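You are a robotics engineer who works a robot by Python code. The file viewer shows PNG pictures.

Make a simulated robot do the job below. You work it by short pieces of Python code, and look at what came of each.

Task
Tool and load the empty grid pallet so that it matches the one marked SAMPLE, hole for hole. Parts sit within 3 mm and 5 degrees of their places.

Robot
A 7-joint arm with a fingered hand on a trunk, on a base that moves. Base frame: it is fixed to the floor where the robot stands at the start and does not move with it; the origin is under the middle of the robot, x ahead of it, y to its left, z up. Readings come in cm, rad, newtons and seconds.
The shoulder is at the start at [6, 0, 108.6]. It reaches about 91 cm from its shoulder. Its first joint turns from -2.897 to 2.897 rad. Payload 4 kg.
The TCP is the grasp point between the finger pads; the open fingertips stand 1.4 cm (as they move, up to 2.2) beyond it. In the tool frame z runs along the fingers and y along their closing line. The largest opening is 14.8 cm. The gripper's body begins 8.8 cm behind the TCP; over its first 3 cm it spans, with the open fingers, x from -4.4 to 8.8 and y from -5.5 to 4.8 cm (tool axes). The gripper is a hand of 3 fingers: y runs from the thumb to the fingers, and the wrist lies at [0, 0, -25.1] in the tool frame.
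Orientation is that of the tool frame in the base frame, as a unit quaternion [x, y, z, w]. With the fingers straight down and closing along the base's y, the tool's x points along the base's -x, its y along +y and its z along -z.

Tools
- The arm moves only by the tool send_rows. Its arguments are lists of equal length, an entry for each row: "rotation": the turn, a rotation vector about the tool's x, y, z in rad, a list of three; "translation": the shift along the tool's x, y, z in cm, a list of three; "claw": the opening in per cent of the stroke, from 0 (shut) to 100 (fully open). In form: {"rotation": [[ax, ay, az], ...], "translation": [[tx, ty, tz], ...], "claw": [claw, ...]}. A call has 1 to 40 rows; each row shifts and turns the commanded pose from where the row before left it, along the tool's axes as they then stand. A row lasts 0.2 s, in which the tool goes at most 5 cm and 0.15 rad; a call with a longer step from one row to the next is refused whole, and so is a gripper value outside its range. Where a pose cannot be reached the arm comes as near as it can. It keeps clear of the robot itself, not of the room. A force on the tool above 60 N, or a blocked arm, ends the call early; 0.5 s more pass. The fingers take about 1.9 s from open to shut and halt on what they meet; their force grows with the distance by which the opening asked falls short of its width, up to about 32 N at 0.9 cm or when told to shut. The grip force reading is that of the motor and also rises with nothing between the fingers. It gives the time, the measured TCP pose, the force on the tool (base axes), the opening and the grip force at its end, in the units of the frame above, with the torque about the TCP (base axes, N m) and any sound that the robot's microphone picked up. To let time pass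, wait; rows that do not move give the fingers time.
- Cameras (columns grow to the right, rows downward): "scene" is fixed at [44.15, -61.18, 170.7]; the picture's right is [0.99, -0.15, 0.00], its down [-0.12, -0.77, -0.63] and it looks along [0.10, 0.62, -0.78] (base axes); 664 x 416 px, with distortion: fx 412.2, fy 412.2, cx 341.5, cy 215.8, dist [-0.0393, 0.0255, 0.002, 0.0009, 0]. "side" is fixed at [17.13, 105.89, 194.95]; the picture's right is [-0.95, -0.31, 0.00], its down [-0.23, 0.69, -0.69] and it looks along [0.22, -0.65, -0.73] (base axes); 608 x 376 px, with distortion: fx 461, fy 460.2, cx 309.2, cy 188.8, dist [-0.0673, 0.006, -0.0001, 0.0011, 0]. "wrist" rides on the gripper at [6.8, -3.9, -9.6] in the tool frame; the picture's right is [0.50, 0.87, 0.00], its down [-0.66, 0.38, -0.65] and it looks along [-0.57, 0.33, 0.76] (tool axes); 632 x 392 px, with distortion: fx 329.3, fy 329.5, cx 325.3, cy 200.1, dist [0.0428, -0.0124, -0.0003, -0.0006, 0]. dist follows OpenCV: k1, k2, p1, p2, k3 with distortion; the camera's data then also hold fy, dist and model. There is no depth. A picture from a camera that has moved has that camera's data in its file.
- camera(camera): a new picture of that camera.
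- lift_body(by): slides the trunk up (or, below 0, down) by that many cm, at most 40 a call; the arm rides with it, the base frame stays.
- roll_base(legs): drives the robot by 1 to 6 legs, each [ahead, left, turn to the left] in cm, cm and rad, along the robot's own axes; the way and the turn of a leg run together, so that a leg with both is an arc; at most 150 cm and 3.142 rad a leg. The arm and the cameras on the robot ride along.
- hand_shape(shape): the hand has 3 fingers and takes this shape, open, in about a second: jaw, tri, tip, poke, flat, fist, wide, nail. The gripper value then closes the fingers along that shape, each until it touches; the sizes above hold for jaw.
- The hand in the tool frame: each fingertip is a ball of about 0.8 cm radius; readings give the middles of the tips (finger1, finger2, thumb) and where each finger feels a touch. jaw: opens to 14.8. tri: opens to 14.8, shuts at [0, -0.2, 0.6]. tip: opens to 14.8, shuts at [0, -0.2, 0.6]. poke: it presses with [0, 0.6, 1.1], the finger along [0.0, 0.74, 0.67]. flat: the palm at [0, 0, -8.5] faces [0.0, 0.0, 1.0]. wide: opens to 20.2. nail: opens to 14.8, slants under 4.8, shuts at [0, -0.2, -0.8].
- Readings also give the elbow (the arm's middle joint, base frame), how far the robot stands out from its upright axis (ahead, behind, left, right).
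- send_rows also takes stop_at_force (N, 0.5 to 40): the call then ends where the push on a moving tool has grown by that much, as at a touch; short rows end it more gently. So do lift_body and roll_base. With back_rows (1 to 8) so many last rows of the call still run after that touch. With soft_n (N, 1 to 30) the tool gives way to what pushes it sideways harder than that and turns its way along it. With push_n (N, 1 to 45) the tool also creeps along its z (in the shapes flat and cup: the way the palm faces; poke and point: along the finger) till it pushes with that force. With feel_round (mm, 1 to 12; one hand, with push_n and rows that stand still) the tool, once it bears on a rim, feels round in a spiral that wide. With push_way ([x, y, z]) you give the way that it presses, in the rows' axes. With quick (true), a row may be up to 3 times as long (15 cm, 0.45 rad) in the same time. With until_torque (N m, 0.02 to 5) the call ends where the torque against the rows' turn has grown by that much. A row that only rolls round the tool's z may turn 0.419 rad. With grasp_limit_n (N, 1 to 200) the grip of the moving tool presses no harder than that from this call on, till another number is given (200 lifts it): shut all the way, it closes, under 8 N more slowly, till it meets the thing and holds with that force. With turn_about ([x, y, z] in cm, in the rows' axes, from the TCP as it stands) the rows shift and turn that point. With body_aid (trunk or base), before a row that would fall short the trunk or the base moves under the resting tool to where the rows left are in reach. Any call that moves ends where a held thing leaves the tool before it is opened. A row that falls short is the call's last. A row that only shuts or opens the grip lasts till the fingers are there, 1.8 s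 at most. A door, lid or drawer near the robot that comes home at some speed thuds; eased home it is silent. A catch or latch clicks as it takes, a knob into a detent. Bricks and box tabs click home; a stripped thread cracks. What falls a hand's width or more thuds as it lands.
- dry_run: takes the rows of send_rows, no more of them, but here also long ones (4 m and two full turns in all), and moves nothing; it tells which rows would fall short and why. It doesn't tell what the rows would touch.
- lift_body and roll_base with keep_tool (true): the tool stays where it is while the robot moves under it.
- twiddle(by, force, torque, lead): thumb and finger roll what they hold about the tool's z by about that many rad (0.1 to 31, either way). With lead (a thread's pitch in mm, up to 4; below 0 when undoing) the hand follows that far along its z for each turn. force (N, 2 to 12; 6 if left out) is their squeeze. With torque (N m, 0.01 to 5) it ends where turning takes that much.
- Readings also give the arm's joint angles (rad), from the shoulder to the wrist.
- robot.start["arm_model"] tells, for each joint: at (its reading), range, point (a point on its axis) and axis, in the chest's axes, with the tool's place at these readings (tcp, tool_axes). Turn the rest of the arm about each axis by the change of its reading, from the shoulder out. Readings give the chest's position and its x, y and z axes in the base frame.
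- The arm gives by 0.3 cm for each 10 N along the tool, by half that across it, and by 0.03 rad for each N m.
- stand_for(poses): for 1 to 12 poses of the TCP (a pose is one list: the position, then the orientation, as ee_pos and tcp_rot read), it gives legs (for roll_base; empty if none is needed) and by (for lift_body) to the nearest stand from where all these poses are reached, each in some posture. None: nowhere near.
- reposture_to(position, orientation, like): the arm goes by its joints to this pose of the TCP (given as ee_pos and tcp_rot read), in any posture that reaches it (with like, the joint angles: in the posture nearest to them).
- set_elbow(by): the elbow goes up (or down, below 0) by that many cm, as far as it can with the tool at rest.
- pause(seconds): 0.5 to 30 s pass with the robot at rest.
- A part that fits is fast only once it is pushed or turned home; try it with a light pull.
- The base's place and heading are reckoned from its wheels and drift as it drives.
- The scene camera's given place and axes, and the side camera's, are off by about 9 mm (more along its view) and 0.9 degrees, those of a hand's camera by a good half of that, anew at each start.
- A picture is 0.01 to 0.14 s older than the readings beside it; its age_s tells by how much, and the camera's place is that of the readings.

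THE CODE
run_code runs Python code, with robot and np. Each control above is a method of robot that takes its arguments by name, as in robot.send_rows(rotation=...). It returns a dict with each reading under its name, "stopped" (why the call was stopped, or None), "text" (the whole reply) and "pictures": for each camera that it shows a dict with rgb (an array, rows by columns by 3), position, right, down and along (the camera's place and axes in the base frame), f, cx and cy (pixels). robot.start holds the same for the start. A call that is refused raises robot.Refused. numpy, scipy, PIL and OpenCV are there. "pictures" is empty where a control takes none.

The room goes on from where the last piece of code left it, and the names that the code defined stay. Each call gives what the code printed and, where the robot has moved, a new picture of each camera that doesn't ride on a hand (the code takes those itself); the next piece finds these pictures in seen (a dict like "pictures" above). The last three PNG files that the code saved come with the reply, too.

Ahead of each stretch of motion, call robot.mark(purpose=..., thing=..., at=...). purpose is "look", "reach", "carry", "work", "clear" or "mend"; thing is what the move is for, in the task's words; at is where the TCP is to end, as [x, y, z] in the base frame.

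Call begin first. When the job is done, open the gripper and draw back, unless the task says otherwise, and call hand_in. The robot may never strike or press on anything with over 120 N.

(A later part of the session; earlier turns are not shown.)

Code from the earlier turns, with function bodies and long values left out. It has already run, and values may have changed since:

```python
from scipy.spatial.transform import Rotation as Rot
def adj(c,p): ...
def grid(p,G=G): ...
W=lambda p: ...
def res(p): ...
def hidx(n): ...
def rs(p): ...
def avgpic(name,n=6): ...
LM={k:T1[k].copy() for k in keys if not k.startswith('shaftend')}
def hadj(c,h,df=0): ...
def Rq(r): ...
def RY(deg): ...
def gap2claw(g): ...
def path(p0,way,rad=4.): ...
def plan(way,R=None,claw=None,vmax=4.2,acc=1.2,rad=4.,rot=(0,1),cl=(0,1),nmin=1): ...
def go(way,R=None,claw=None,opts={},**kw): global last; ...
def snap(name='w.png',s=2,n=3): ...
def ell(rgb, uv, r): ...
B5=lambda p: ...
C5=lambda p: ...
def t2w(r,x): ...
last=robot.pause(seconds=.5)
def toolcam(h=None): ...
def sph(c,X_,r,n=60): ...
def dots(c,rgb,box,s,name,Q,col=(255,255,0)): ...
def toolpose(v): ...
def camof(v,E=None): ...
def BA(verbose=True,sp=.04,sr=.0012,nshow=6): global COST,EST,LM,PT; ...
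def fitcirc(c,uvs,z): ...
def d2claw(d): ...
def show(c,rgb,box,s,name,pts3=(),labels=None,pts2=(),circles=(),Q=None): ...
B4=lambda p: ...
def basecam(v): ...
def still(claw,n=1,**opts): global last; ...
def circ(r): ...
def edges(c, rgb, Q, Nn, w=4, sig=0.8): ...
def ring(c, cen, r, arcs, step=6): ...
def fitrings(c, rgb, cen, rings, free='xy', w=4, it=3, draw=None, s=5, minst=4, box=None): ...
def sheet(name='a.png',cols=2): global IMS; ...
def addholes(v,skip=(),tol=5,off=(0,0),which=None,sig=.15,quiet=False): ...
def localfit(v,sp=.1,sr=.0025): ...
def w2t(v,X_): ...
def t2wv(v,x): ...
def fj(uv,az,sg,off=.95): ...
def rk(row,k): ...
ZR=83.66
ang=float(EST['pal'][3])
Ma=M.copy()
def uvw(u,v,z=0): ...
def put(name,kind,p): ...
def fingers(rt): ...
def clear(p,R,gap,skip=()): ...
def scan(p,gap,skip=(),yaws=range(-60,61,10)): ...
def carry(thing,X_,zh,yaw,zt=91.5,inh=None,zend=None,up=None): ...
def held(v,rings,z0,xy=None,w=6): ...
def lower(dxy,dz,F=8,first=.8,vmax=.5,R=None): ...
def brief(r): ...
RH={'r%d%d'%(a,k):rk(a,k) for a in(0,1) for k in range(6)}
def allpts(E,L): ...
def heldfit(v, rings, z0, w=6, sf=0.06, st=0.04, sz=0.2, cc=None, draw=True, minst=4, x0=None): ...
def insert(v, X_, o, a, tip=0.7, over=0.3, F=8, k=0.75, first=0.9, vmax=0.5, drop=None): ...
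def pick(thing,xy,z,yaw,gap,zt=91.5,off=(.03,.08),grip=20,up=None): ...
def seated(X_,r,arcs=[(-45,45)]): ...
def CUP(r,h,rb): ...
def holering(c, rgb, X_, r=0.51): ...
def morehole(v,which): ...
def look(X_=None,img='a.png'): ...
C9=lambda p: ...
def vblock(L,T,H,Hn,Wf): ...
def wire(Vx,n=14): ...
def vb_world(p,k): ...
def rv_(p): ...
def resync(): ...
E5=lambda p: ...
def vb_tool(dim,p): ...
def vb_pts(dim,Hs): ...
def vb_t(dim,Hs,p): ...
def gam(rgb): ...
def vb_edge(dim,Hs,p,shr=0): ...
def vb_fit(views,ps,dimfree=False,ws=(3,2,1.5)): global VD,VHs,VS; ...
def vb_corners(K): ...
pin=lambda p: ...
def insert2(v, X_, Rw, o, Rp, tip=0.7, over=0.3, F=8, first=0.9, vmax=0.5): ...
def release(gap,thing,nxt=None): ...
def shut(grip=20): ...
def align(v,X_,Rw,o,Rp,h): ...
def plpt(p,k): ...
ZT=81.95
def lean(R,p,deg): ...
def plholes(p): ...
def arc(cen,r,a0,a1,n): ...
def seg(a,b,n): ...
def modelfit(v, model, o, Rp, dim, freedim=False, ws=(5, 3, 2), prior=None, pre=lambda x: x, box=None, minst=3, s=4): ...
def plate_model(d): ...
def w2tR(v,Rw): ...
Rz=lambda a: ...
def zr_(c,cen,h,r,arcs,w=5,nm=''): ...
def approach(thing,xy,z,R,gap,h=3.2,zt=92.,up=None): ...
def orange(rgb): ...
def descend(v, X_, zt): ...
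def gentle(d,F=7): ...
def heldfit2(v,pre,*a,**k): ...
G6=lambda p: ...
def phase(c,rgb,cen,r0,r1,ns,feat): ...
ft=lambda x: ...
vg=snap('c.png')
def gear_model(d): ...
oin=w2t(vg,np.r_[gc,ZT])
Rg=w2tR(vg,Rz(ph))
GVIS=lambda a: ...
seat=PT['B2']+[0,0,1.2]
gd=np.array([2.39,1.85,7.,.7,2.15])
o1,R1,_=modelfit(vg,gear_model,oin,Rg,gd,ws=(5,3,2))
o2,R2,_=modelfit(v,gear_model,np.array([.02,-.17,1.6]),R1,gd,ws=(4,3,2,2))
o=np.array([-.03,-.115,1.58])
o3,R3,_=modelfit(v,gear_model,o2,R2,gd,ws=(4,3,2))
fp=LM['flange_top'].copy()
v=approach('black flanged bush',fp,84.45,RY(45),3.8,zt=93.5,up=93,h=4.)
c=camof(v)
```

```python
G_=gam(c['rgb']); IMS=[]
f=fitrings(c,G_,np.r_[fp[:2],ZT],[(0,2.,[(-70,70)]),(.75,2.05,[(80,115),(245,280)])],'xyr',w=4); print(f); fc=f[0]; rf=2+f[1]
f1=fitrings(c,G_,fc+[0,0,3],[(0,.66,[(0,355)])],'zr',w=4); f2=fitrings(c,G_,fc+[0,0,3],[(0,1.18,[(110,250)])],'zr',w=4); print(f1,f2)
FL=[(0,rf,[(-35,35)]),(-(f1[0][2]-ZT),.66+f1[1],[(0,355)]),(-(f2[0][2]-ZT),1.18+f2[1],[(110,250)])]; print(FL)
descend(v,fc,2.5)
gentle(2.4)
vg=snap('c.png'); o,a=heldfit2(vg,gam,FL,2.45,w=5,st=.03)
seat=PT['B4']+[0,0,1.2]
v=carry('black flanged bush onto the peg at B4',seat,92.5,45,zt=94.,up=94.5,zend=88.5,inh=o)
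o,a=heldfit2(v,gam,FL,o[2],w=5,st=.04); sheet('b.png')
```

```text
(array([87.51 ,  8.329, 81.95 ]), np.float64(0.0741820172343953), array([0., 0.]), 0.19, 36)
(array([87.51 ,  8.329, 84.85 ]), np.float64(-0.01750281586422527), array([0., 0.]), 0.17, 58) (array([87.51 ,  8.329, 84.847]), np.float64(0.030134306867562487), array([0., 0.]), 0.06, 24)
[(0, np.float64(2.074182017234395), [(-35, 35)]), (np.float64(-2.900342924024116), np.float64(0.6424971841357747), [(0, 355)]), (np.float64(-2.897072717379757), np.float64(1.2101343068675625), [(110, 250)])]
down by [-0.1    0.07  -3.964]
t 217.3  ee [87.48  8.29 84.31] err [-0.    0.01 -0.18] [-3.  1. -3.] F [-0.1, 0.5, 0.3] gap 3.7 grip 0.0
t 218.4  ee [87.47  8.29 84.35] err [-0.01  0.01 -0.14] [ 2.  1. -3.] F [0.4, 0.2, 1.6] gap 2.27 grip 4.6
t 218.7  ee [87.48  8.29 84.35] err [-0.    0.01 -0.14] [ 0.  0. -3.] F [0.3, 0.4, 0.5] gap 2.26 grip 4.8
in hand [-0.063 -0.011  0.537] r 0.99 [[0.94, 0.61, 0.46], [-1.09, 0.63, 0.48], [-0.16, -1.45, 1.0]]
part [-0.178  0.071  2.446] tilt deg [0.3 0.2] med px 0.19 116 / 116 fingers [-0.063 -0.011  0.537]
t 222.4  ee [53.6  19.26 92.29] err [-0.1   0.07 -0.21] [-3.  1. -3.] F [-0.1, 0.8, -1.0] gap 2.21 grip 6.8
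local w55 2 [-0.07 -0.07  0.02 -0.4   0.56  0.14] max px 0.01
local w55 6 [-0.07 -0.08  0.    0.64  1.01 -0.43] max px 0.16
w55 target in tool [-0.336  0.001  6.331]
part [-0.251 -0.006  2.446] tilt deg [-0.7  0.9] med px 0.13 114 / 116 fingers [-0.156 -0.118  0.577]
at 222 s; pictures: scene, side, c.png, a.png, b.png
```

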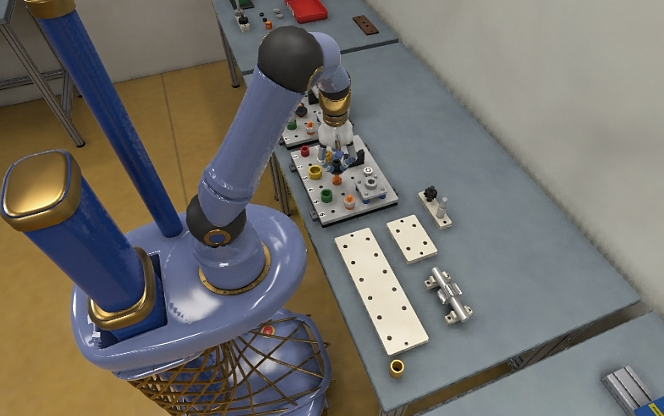

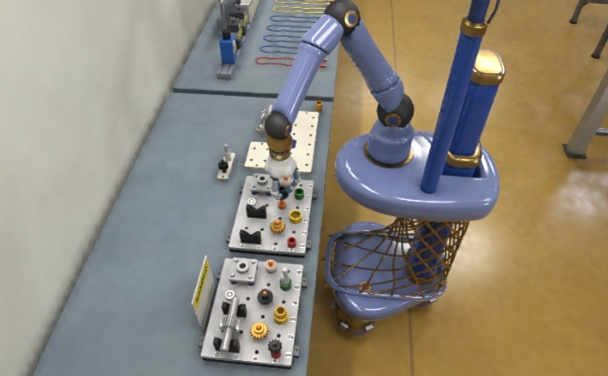

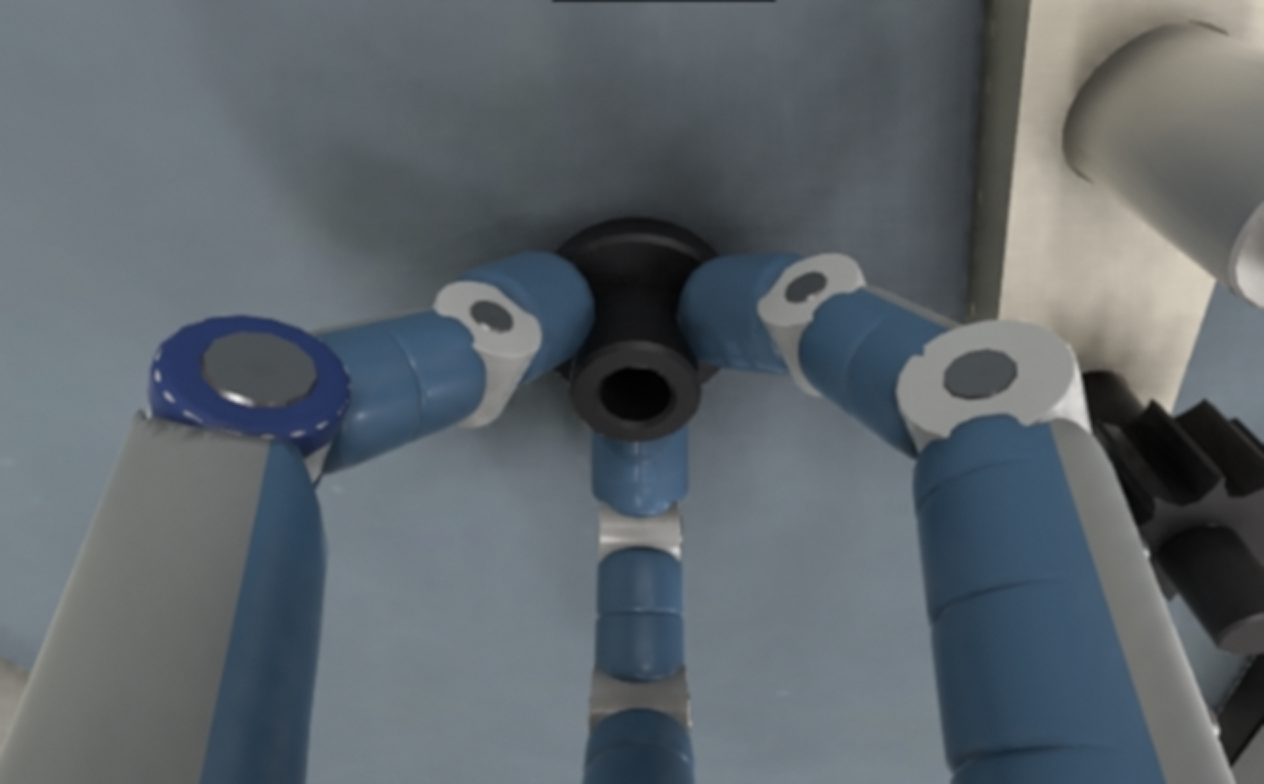

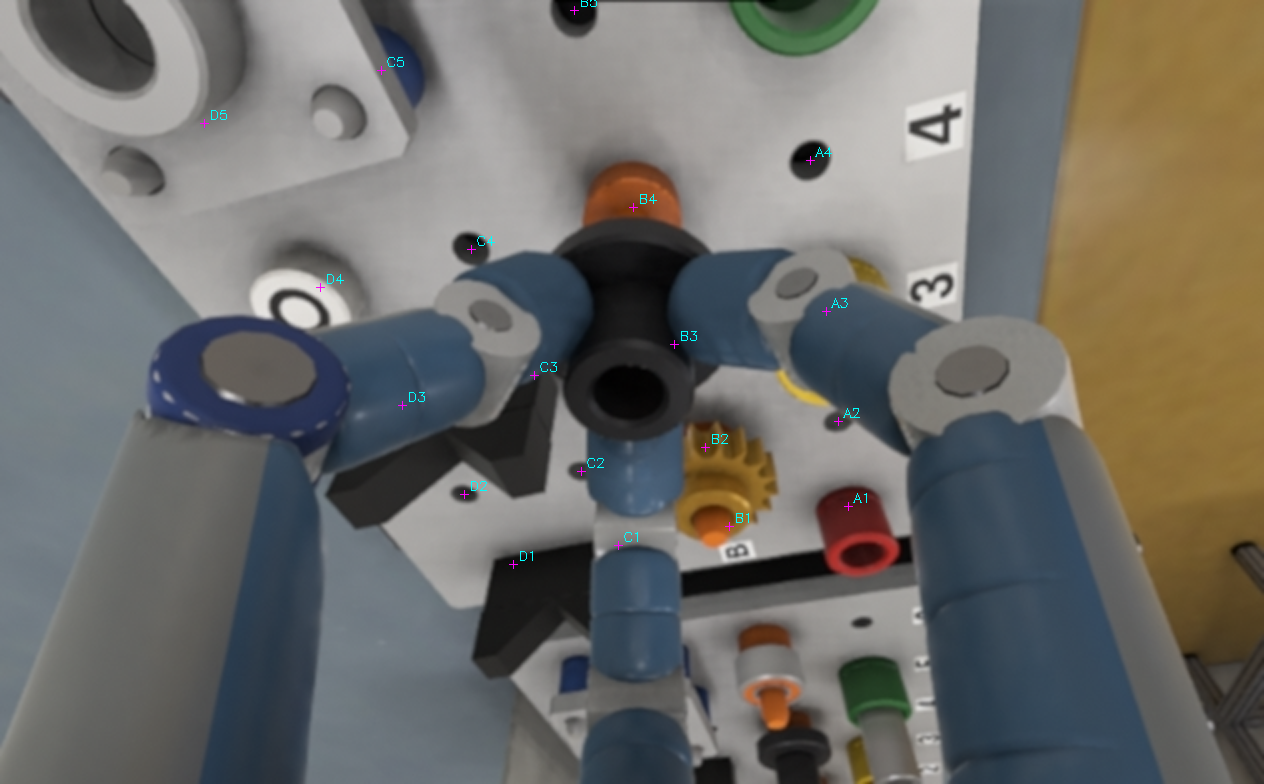

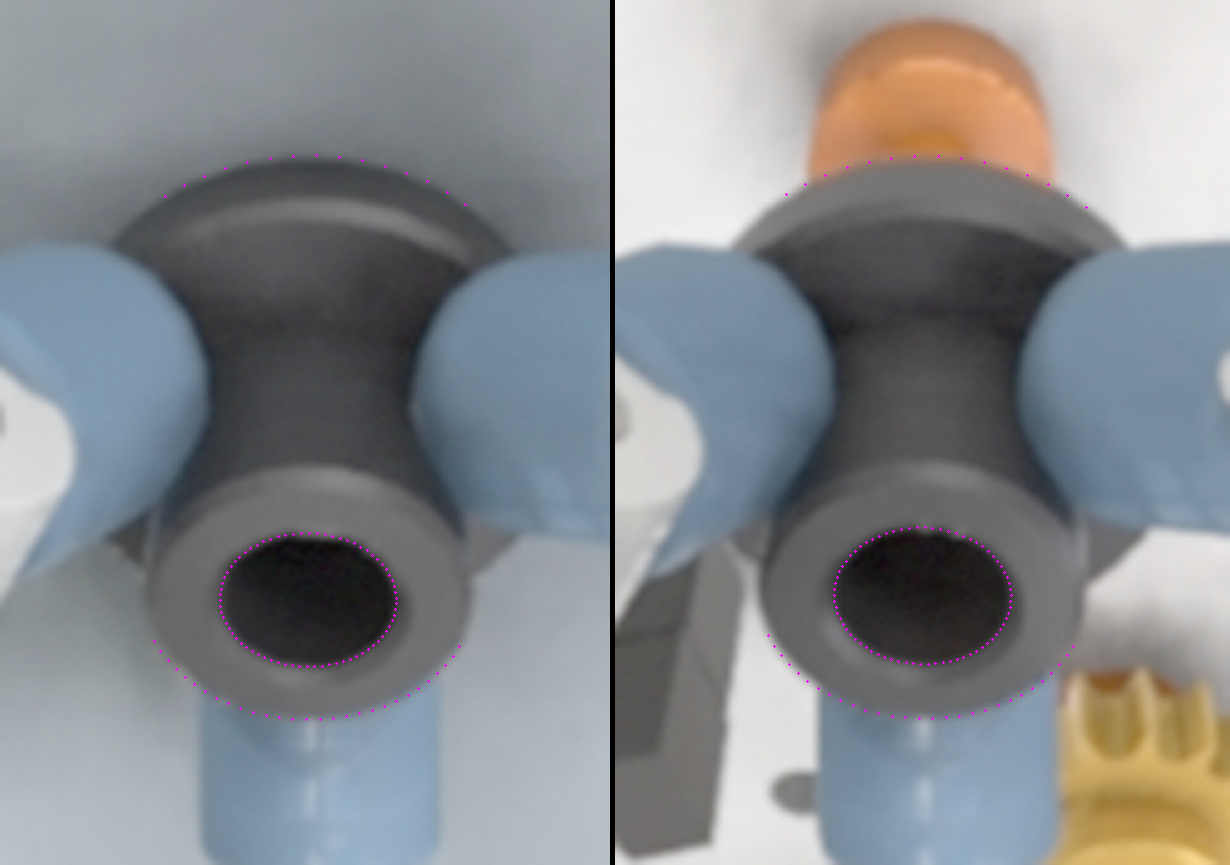

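```python
o=o+[.025,-.025,0]
s_=insert(v,seat,o,a,tip=0,F=4.5,first=.6,over=.25,vmax=.45)
v=look(seat); IMS=[]; o3,a3=heldfit2(v,gam,[FL[0],FL[2]],o[2],w=4,st=.03); d_=t2wv(v,o3)-seat; print('above seat',d_); IMS=[]
assert s_<.4 and abs(d_[2])<.3
put('or2','flange',PT['B4'])
c1=camof('w1'); up_=LM['bush_top']
f=fitrings(c1,c1['rgb'],np.r_[up_[:2],ZT],[(0,1.42,[(-70,70)])],'xy',w=4); print(f)
f=fitrings(c1,c1['rgb'],np.r_[f[0][:2],85.7],[(0,1.42,[(60,300)])],'zr',w=4); print(f,up_)
bp=f[0]; print(clear(np.r_[bp[:2],85.3],RY(70),4.3,['bush']),clear(PT['A3']+[0,0,3.9],RY(72),3.9,['yellow']))
release(3.6,'black flanged bush at B4')
v=approach('brass sleeve',bp,85.3,RY(72),4.3,zt=92.3,up=92.8,h=3.4)
c=camof(v); show(c,c['rgb'],(240,60,410,220),6,'b.png',circles=[(bp,1.42),(np.r_[bp[:2],ZT],1.42)]);
```

```text
side [-0.1   0.03 -0.  ] turn deg [0. 0. 0.] expect 3.89
t 224.9  ee [53.57 19.29 88.31] err [-0.16 -0.01 -0.05] [ 0.  0. -3.] F [-0.4, -0.4, 0.5] gap 2.24 grip 6.9
went 3.98 short by -0.09 torque [-0.04, -0.04, 0.0]
local w56 2 [ 0.03  0.02  0.01  0.22 -0.2  -0.34] max px 0.01
local w56 5 [ 0.03  0.01  0.01  0.69 -0.2  -0.23] max px 0.1
w56 target in tool [-0.187  0.046  2.329]
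part [-0.26  -0.008  2.404] tilt deg [-1.3  0.9] med px 0.17 43 / 44 fingers [-0.15  -0.041  0.597]
above seat [ 0.084  0.033 -0.075]
(array([ 58.711, -34.142,  81.95 ]), np.float64(0.0), array([0., 0.]), 0.15, 24)
(array([ 58.711, -34.142,  85.597]), np.float64(-0.05631073409992075), array([0., 0.]), 0.2, 41) [ 58.555 -34.164  85.633]
(11.46, 'shaft') (1.89, 'or2')
t 226.2  ee [53.57 19.28 88.29] err [-0.16 -0.02 -0.07] [ 0.  0. -3.] F [-0.7, 0.6, 0.5] gap 3.53 grip 0.0
t 230.4  ee [ 58.57 -34.27  88.53] err [-0.17 -0.13 -0.17] [0. 0. 2.] F [-0.1, 0.4, -0.2] gap 4.19 grip 0.0
at 230 s; pictures: scene, side, a.png, c.png, b.png
```

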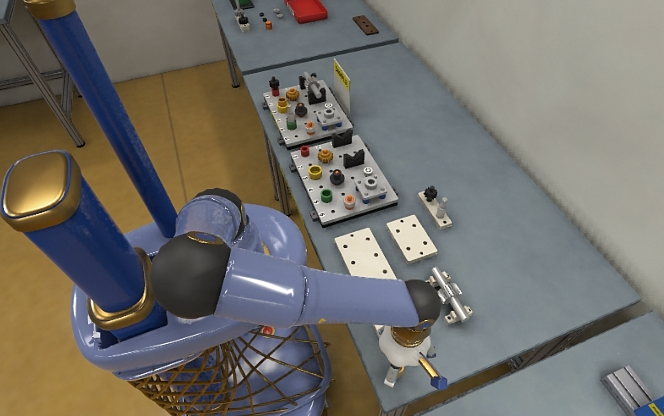

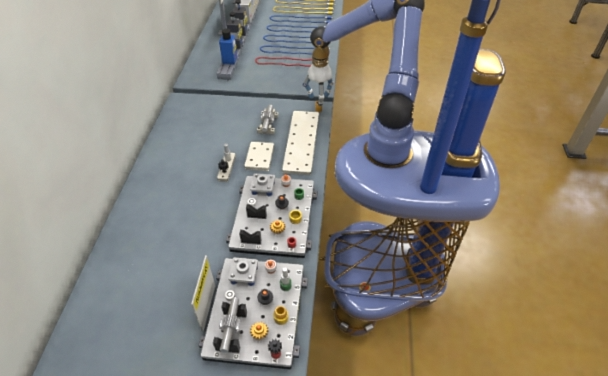

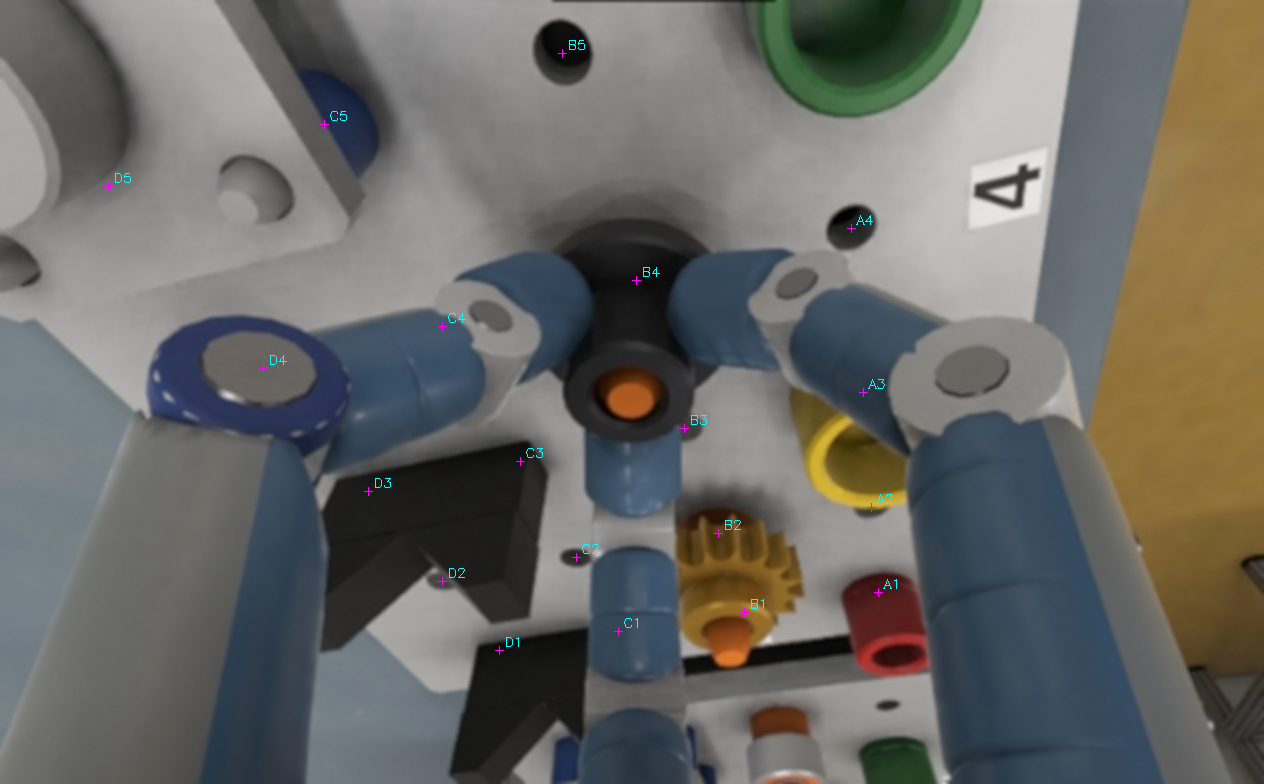

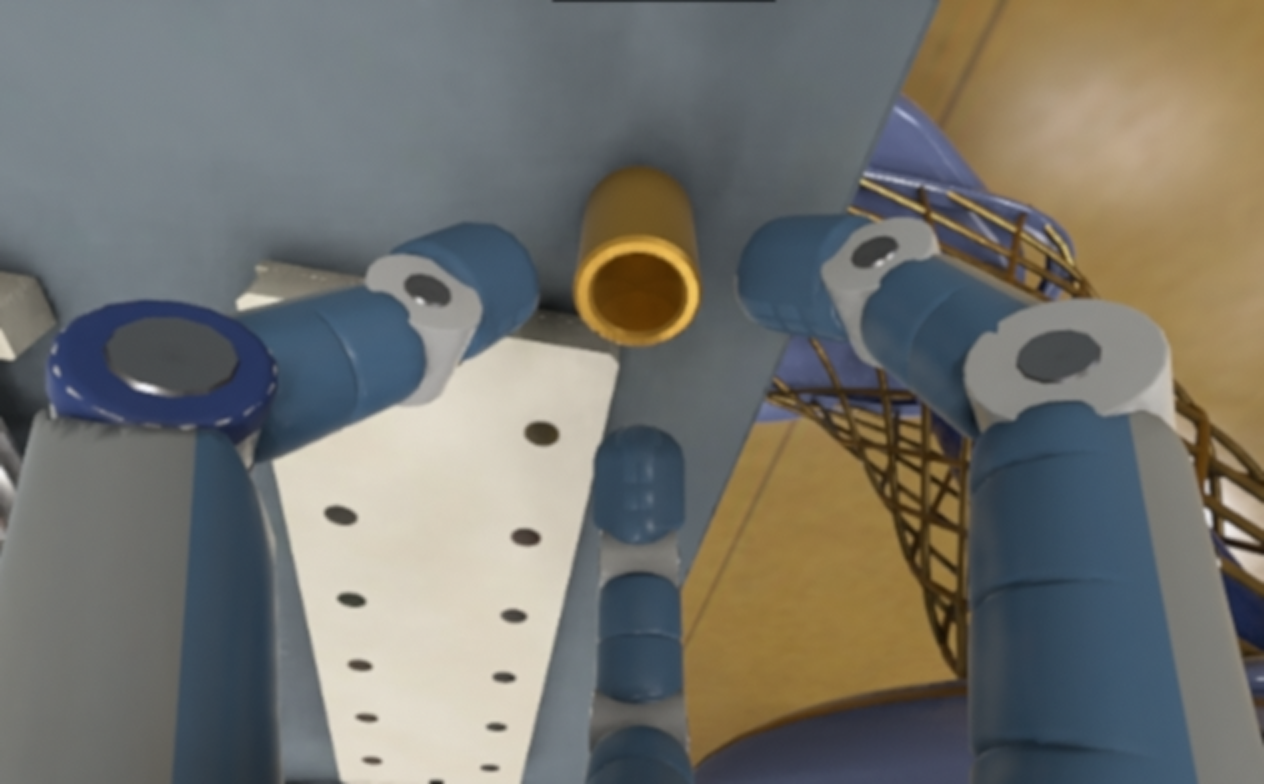

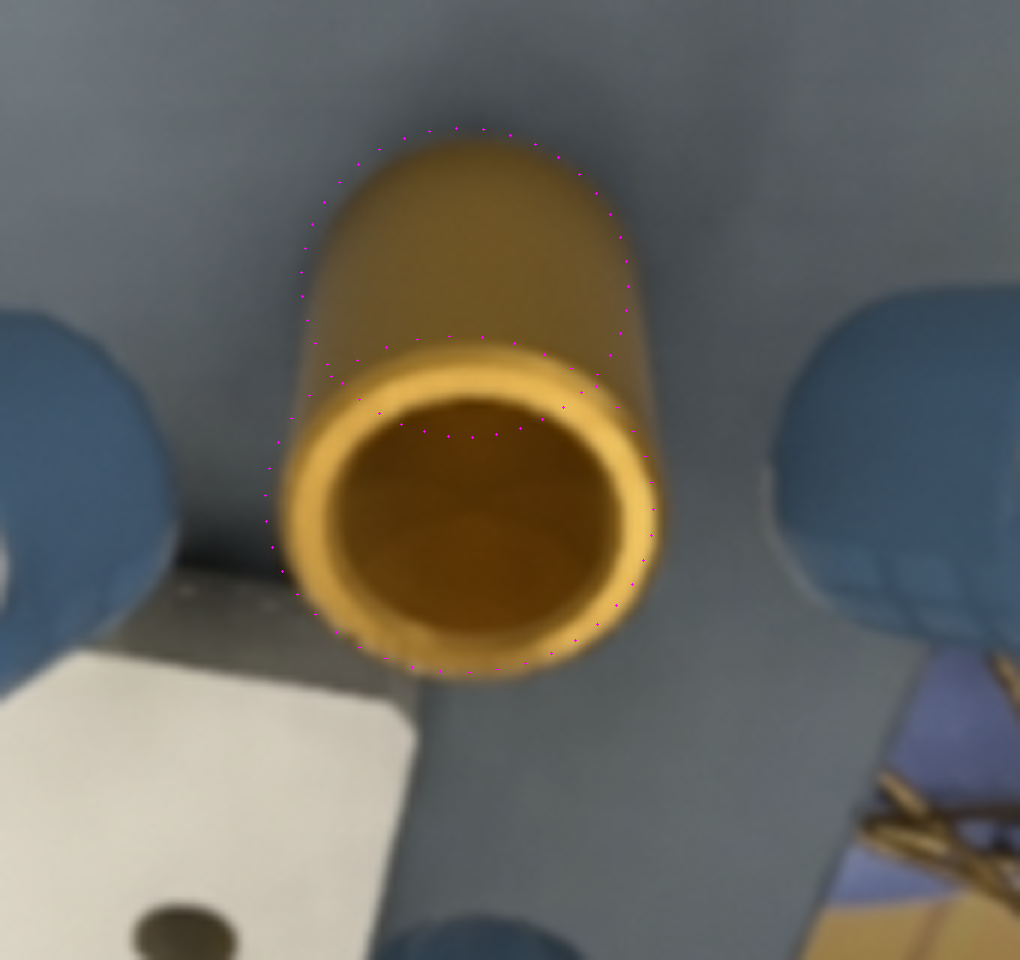

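```python
addholes(v,which=[k for k in RH if k[0]=='r' and k!='r15'],quiet=True); localfit(v); c=camof(v); IMS=[]
O_=orange(c['rgb'])
f=fitrings(c,O_,np.r_[bp[:2],ZT],[(0,1.38,[(-70,70)])],'xy',w=5); print(f); bc=f[0]
f1=fitrings(c,c['rgb'],np.r_[bc[:2],85.6],[(0,1.4,[(90,270)])],'zr',w=4); f2=fitrings(c,c['rgb'],np.r_[bc[:2],85.6],[(0,1.08,[(-100,100)])],'zr',w=4); print(f1,f2)
BU=[(0,1.38,[(-25,25)]),(-(f1[0][2]-ZT),1.4+f1[1],[(85,150),(210,275)]),(-(f2[0][2]-ZT),1.08+f2[1],[(-100,100)])]
descend(v,bc,3.35)
gentle(2.8)
vg=snap(None); o,a=heldfit(vg,BU,3.3,w=5,st=.03)
seat=PT['A3']+[0,0,.5]
v=carry('brass sleeve into the yellow cup at A3',seat,91.7,72,zt=94.3,zend=88.7,inh=o)
o,a=heldfit(v,BU,o[2],w=5,st=.04); sheet('b.png')
c=camof(v); print('cup foot',fitrings(c,c['rgb'],PT['A3'],[(0,1.88,[(-70,70)])],'xy',w=3)[0]-PT['A3'])
```

```text
local w57 10 [-0.01 -0.01  0.07 -0.73  0.39 -0.52] max px 0.13
(array([ 58.564, -34.128,  81.95 ]), np.float64(0.0), array([0., 0.]), 0.09, 24)
(array([ 58.564, -34.128,  85.758]), np.float64(-0.07472835818224127), array([0., 0.]), 0.32, 31) (array([ 58.564, -34.128,  85.739]), np.float64(0.005251243506044224), array([0., 0.]), 0.08, 34)
down by [-0.049  0.183 -3.293]
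t 231.8  ee [ 58.59 -34.03  85.28] err [-0.1  -0.07 -0.13] [ 0.  0. -1.] F [0.0, 0.0, -0.9] gap 4.19 grip 0.2
t 233.1  ee [ 58.61 -34.02  85.27] err [-0.08 -0.06 -0.14] [ 0.  0. -1.] F [0.1, -0.3, 0.3] gap 2.54 grip 4.8
t 233.3  ee [ 58.61 -34.02  85.28] err [-0.08 -0.06 -0.13] [ 0.  0. -1.] F [-0.6, 0.5, 0.6] gap 2.54 grip 4.8
in hand [ 0.089 -0.055  0.593] r 1.17 [[1.34, 0.71, 0.6], [-1.02, 0.66, 0.57], [-0.02, -1.4, 0.53]]
part [-0.033 -0.012  3.196] tilt deg [-1.2 -0.8] med px 0.23 79 / 80 fingers [ 0.089 -0.055  0.593]
t 238.0  ee [47.9  22.92 91.58] err [-0.07 -0.03 -0.12] [ 0.  0. -1.] F [0.5, -1.0, -1.6] gap 2.48 grip 6.8
local w59 2 [-0.03 -0.03  0.01 -0.   -0.02  0.66] max px 0.01
local w59 5 [-0.02 -0.04  0.    0.74  0.76  0.89] max px 0.18
w59 target in tool [-0.097 -0.07   6.274]
part [-0.023  0.007  3.132] tilt deg [-1.5  0.6] med px 0.25 74 / 80 fingers [ 0.089 -0.055  0.593]
cup foot [ 0.031 -0.041  0.   ]
at 238 s; pictures: scene, side, a.png, b.png
```

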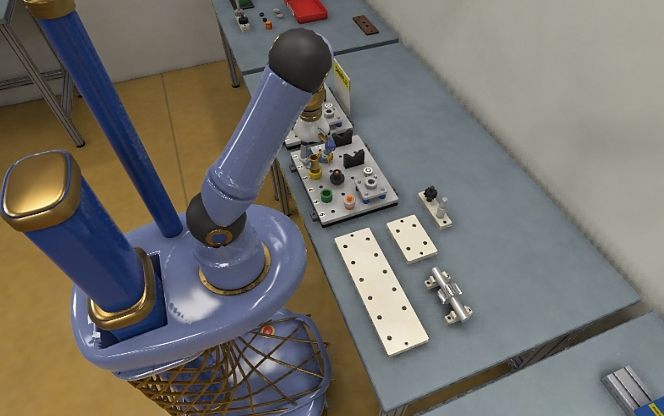

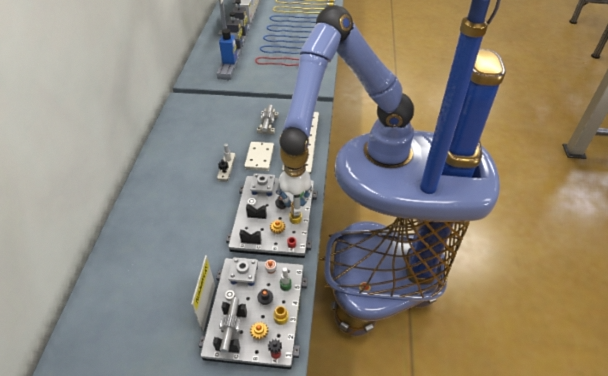

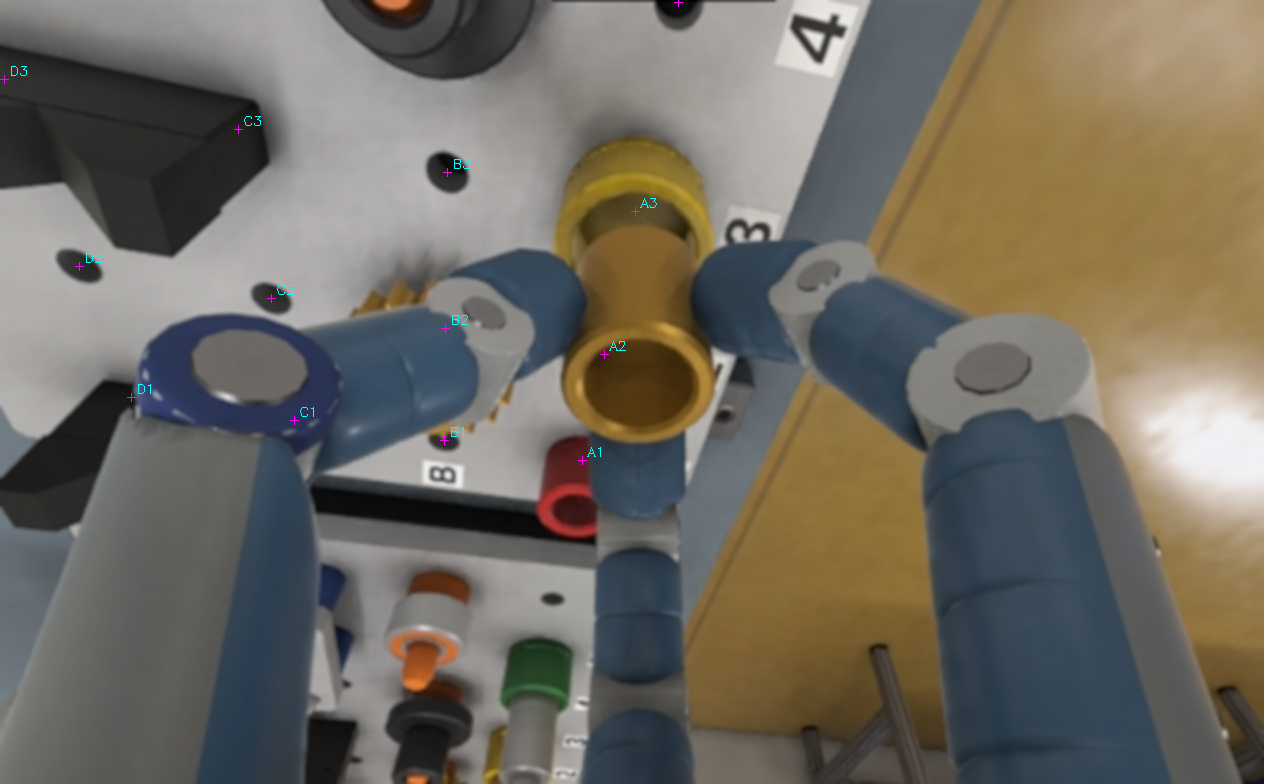

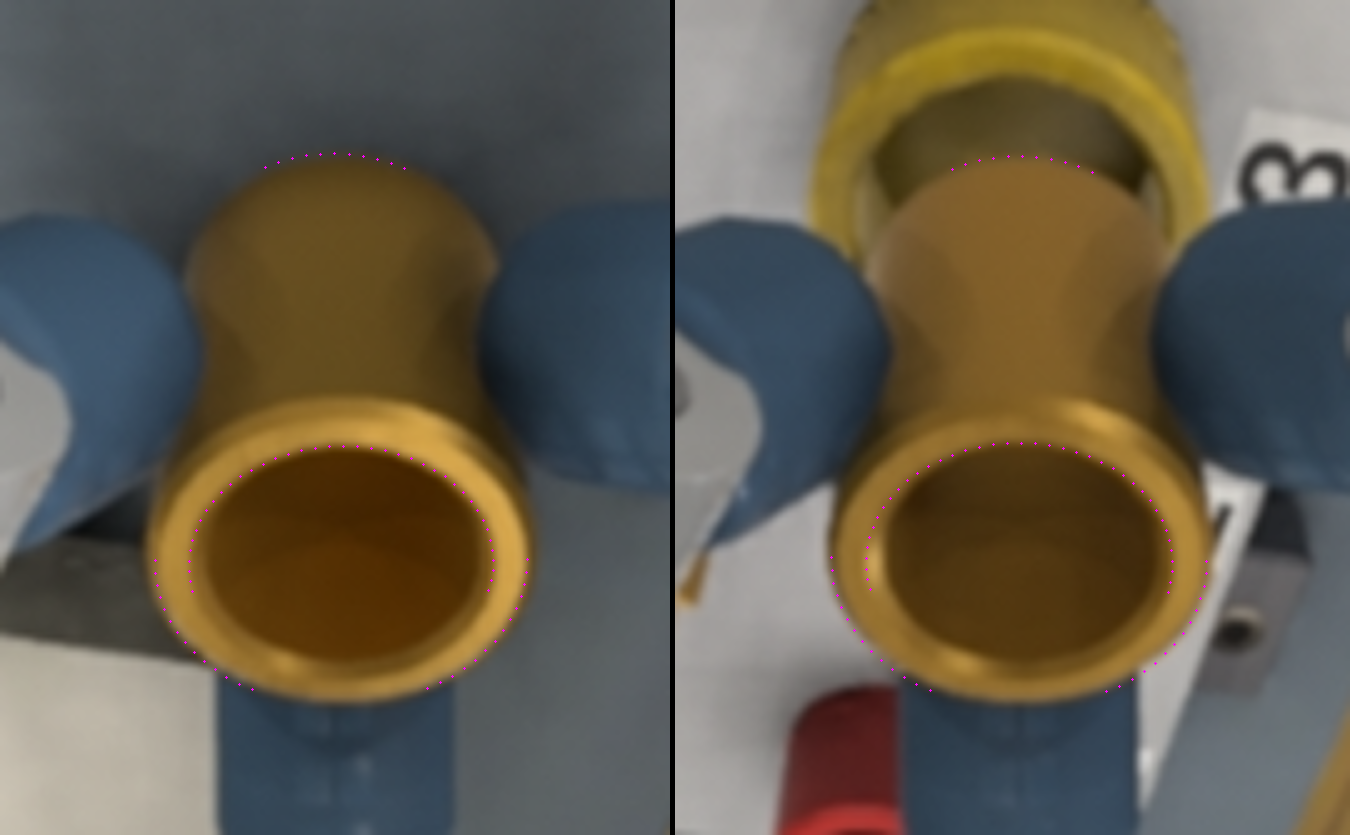

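```python
o=np.array([-.04,.0,3.25])
s_=insert(v,seat,o,np.array([0,0,1.]),tip=0,F=4.5,first=.6,over=.35,vmax=.45)
v=look(seat); IMS=[]; o3,a3=heldfit(v,BU[1:],3.25,w=4,st=.02); print('above seat',t2wv(v,o3)-seat); IMS=[]
# stepped shaft and pinion in their stand
c=camof('w53'); show(c,c['rgb'],(450,0,632,200),5,'b.png');
c=camof('w5'); show(c,gam(c['rgb']),(0,120,130,250),6,'c.png');
```

```text
side [-0.05 -0.07 -0.  ] turn deg [-0. -0.  0.] expect 3.02
t 240.4 STOP stopped in row 9: the force on the tool changed by as much as was aske ee [48.03 22.96 88.64] err [-0.01 -0.04  0.31] [ 0.  0. -1.] F [0.2, -0.7, 0.4] gap 2.72 grip 6.7
went 2.94 short by 0.08 torque [0.0, 0.02, -0.02]
local w60 1 [-0.05 -0.04 -0.03 -0.49  0.47  0.22] max px 0.01
local w60 2 [-0.04 -0.03 -0.07 -0.26  0.2   1.92] max px 0.06
w60 target in tool [-0.049  0.056  3.284]
part [ 0.091 -0.011  3.177] tilt deg [ 0.9 -0.5] med px 0.36 38 / 69 fingers [0.119 0.042 0.493]
above seat [ 0.054 -0.146  0.106]
at 240 s; pictures: scene, side, a.png, b.png, c.png
```

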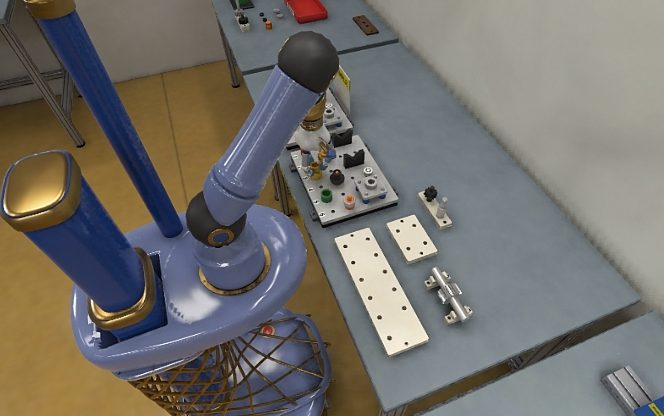

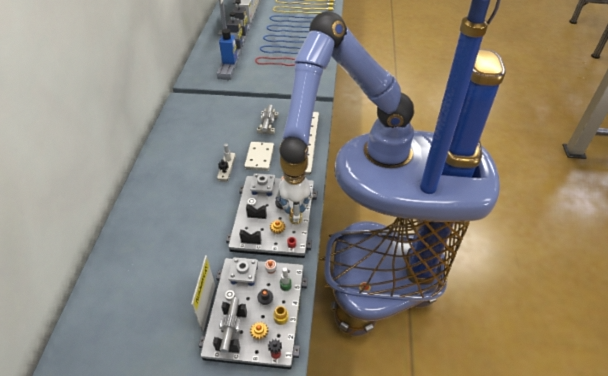

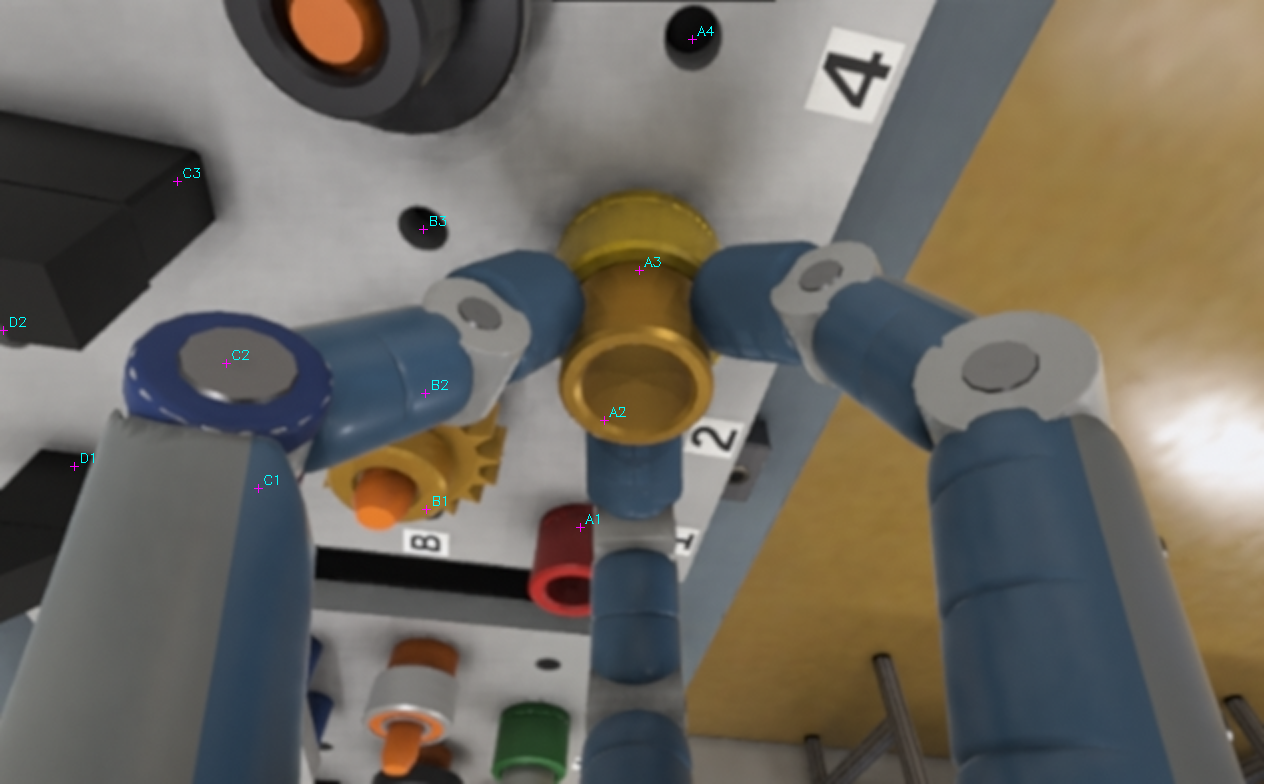

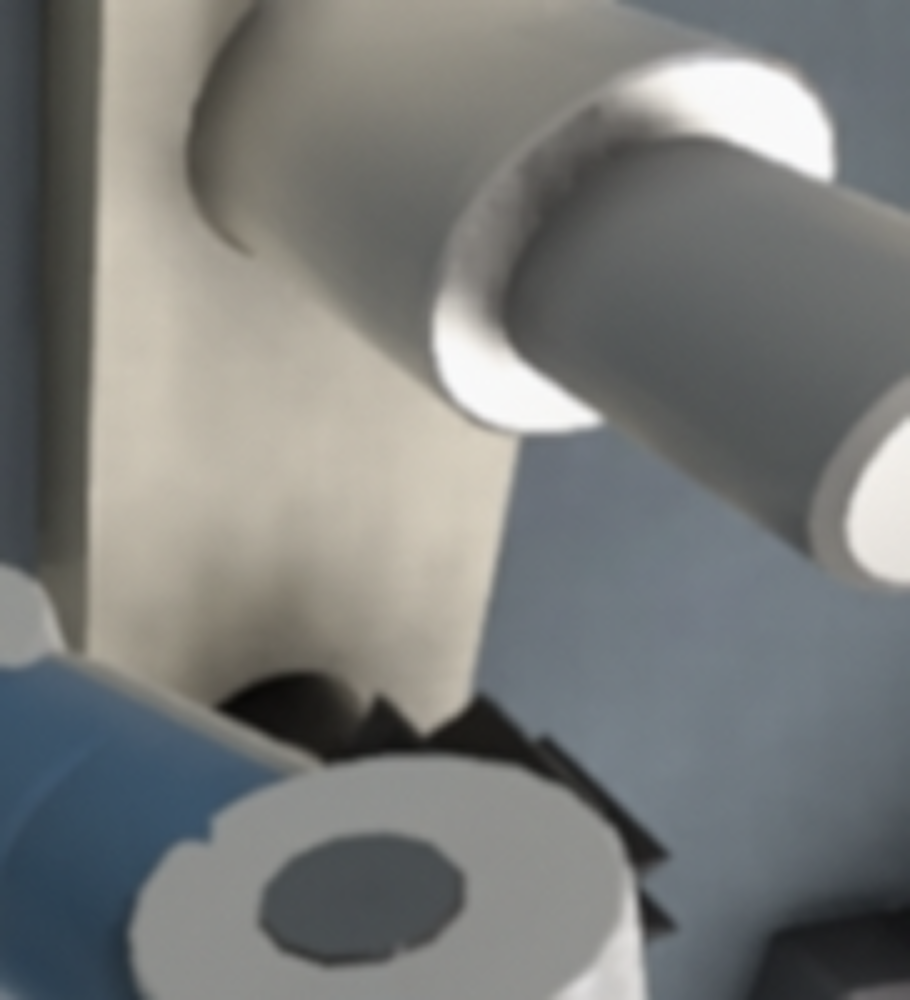

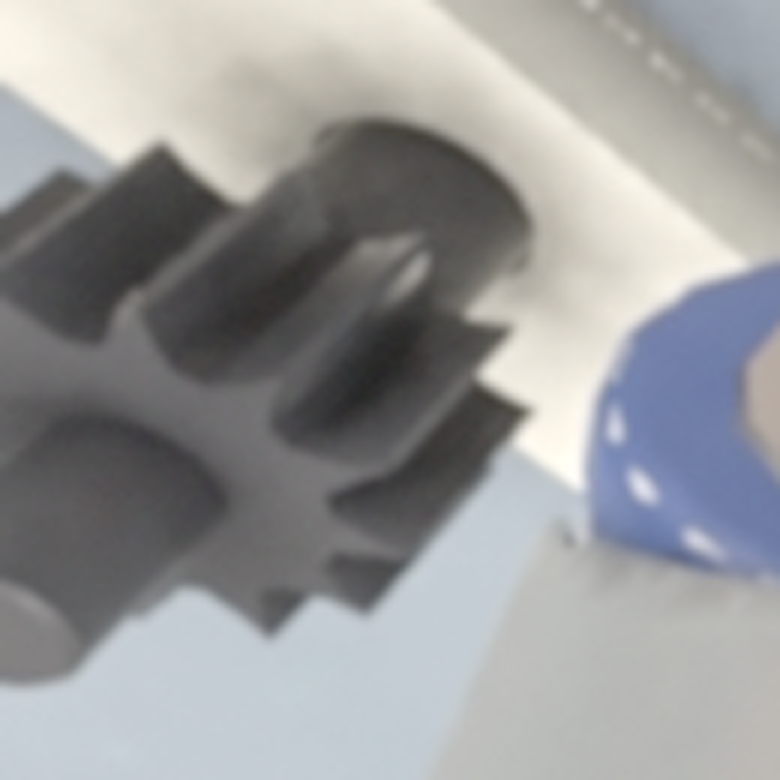

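```python
put('yellow','bushin',PT['A3']); IMS=[]
def zr2(v_,cen,z,r,arcs,w=5,nm='',free='zr',pre=lambda x:x):
    c=camof(v_); f=fitrings(c,pre(c['rgb']),np.r_[cen[:2],z],[(0,r,arcs)],free,w=w,draw='',s=3); print(nm,v_,f[0],f[0]@Ma,'r',round(r+f[1],2),f[3:]); return f[0]
sp0=uvw(78.58,-13.7); pp0=uvw(78.58,-7.7)
a1=zr2('w35',sp0,ZR,1.15,[(-80,80)],nm='step foot',free='xyr'); a2=zr2('w54',sp0,ZR,1.15,[(-60,70)],nm='step foot',free='xyr',w=8)
sp=(a1+a2)/2
zr2('w35',sp,87.1,1.1,[(70,110),(250,290),(-40,40)],nm='shoulder',w=6); zr2('w53',sp,87.1,1.1,[(-130,130)],nm='shoulder',w=9); zr2('w53',sp,87.1,.75,[(-80,80)],nm='neck',w=6)
b1=zr2('w5',pp0,ZR,.87,[(-80,80)],nm='pinion foot',free='xyr',w=7); b2=zr2('w32',pp0,ZR,.87,[(-80,80)],nm='pinion foot',free='xyr'); pp=(b1+b2)/2
sheet('a.png',3)
c=camof('w5'); show(c,gam(c['rgb']),(0,120,130,250),6,'b.png',circles=[(np.r_[pp[:2],85.4],1.7),(np.r_[pp[:2],87.3],1.7),(np.r_[pp[:2],87.3],.6),(np.r_[pp[:2],88.8],.55)]);
c=camof('w32'); show(c,gam(c['rgb']),(360,320,450,392),9,'c.png',circles=[(np.r_[pp[:2],85.4],1.7),(np.r_[pp[:2],87.3],1.7),(np.r_[pp[:2],87.3],.6)]);
print(LM['step_top'],LM['pinion_top'])
```

```text
step foot w35 [79.671  4.36  83.66 ] [ 78.639 -13.506  83.66 ] r 1.32 (0.28, 23)
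step foot w54 [79.773  4.123 83.66 ] [ 78.686 -13.76   83.66 ] r 1.14 (0.15, 22)
shoulder w35 [79.722  4.242 87.314] [ 78.662 -13.633  87.314] r 1.09 (0.16, 24)
shoulder w53 [79.722  4.242 87.542] [ 78.662 -13.633  87.542] r 1.05 (0.61, 43)
neck w53 [79.722  4.242 86.848] [ 78.662 -13.633  86.848] r 0.68 (0.42, 22)
pinion foot w5 [78.322 10.035 83.66 ] [78.589 -7.674 83.66 ] r 0.84 (0.1, 27)
pinion foot w32 [78.332  9.956 83.66 ] [78.581 -7.753 83.66 ] r 0.79 (0.05, 27)
[79.695  4.21  90.318] [78.361  9.999 88.777]
at 240 s; pictures: a.png, b.png, c.png
```

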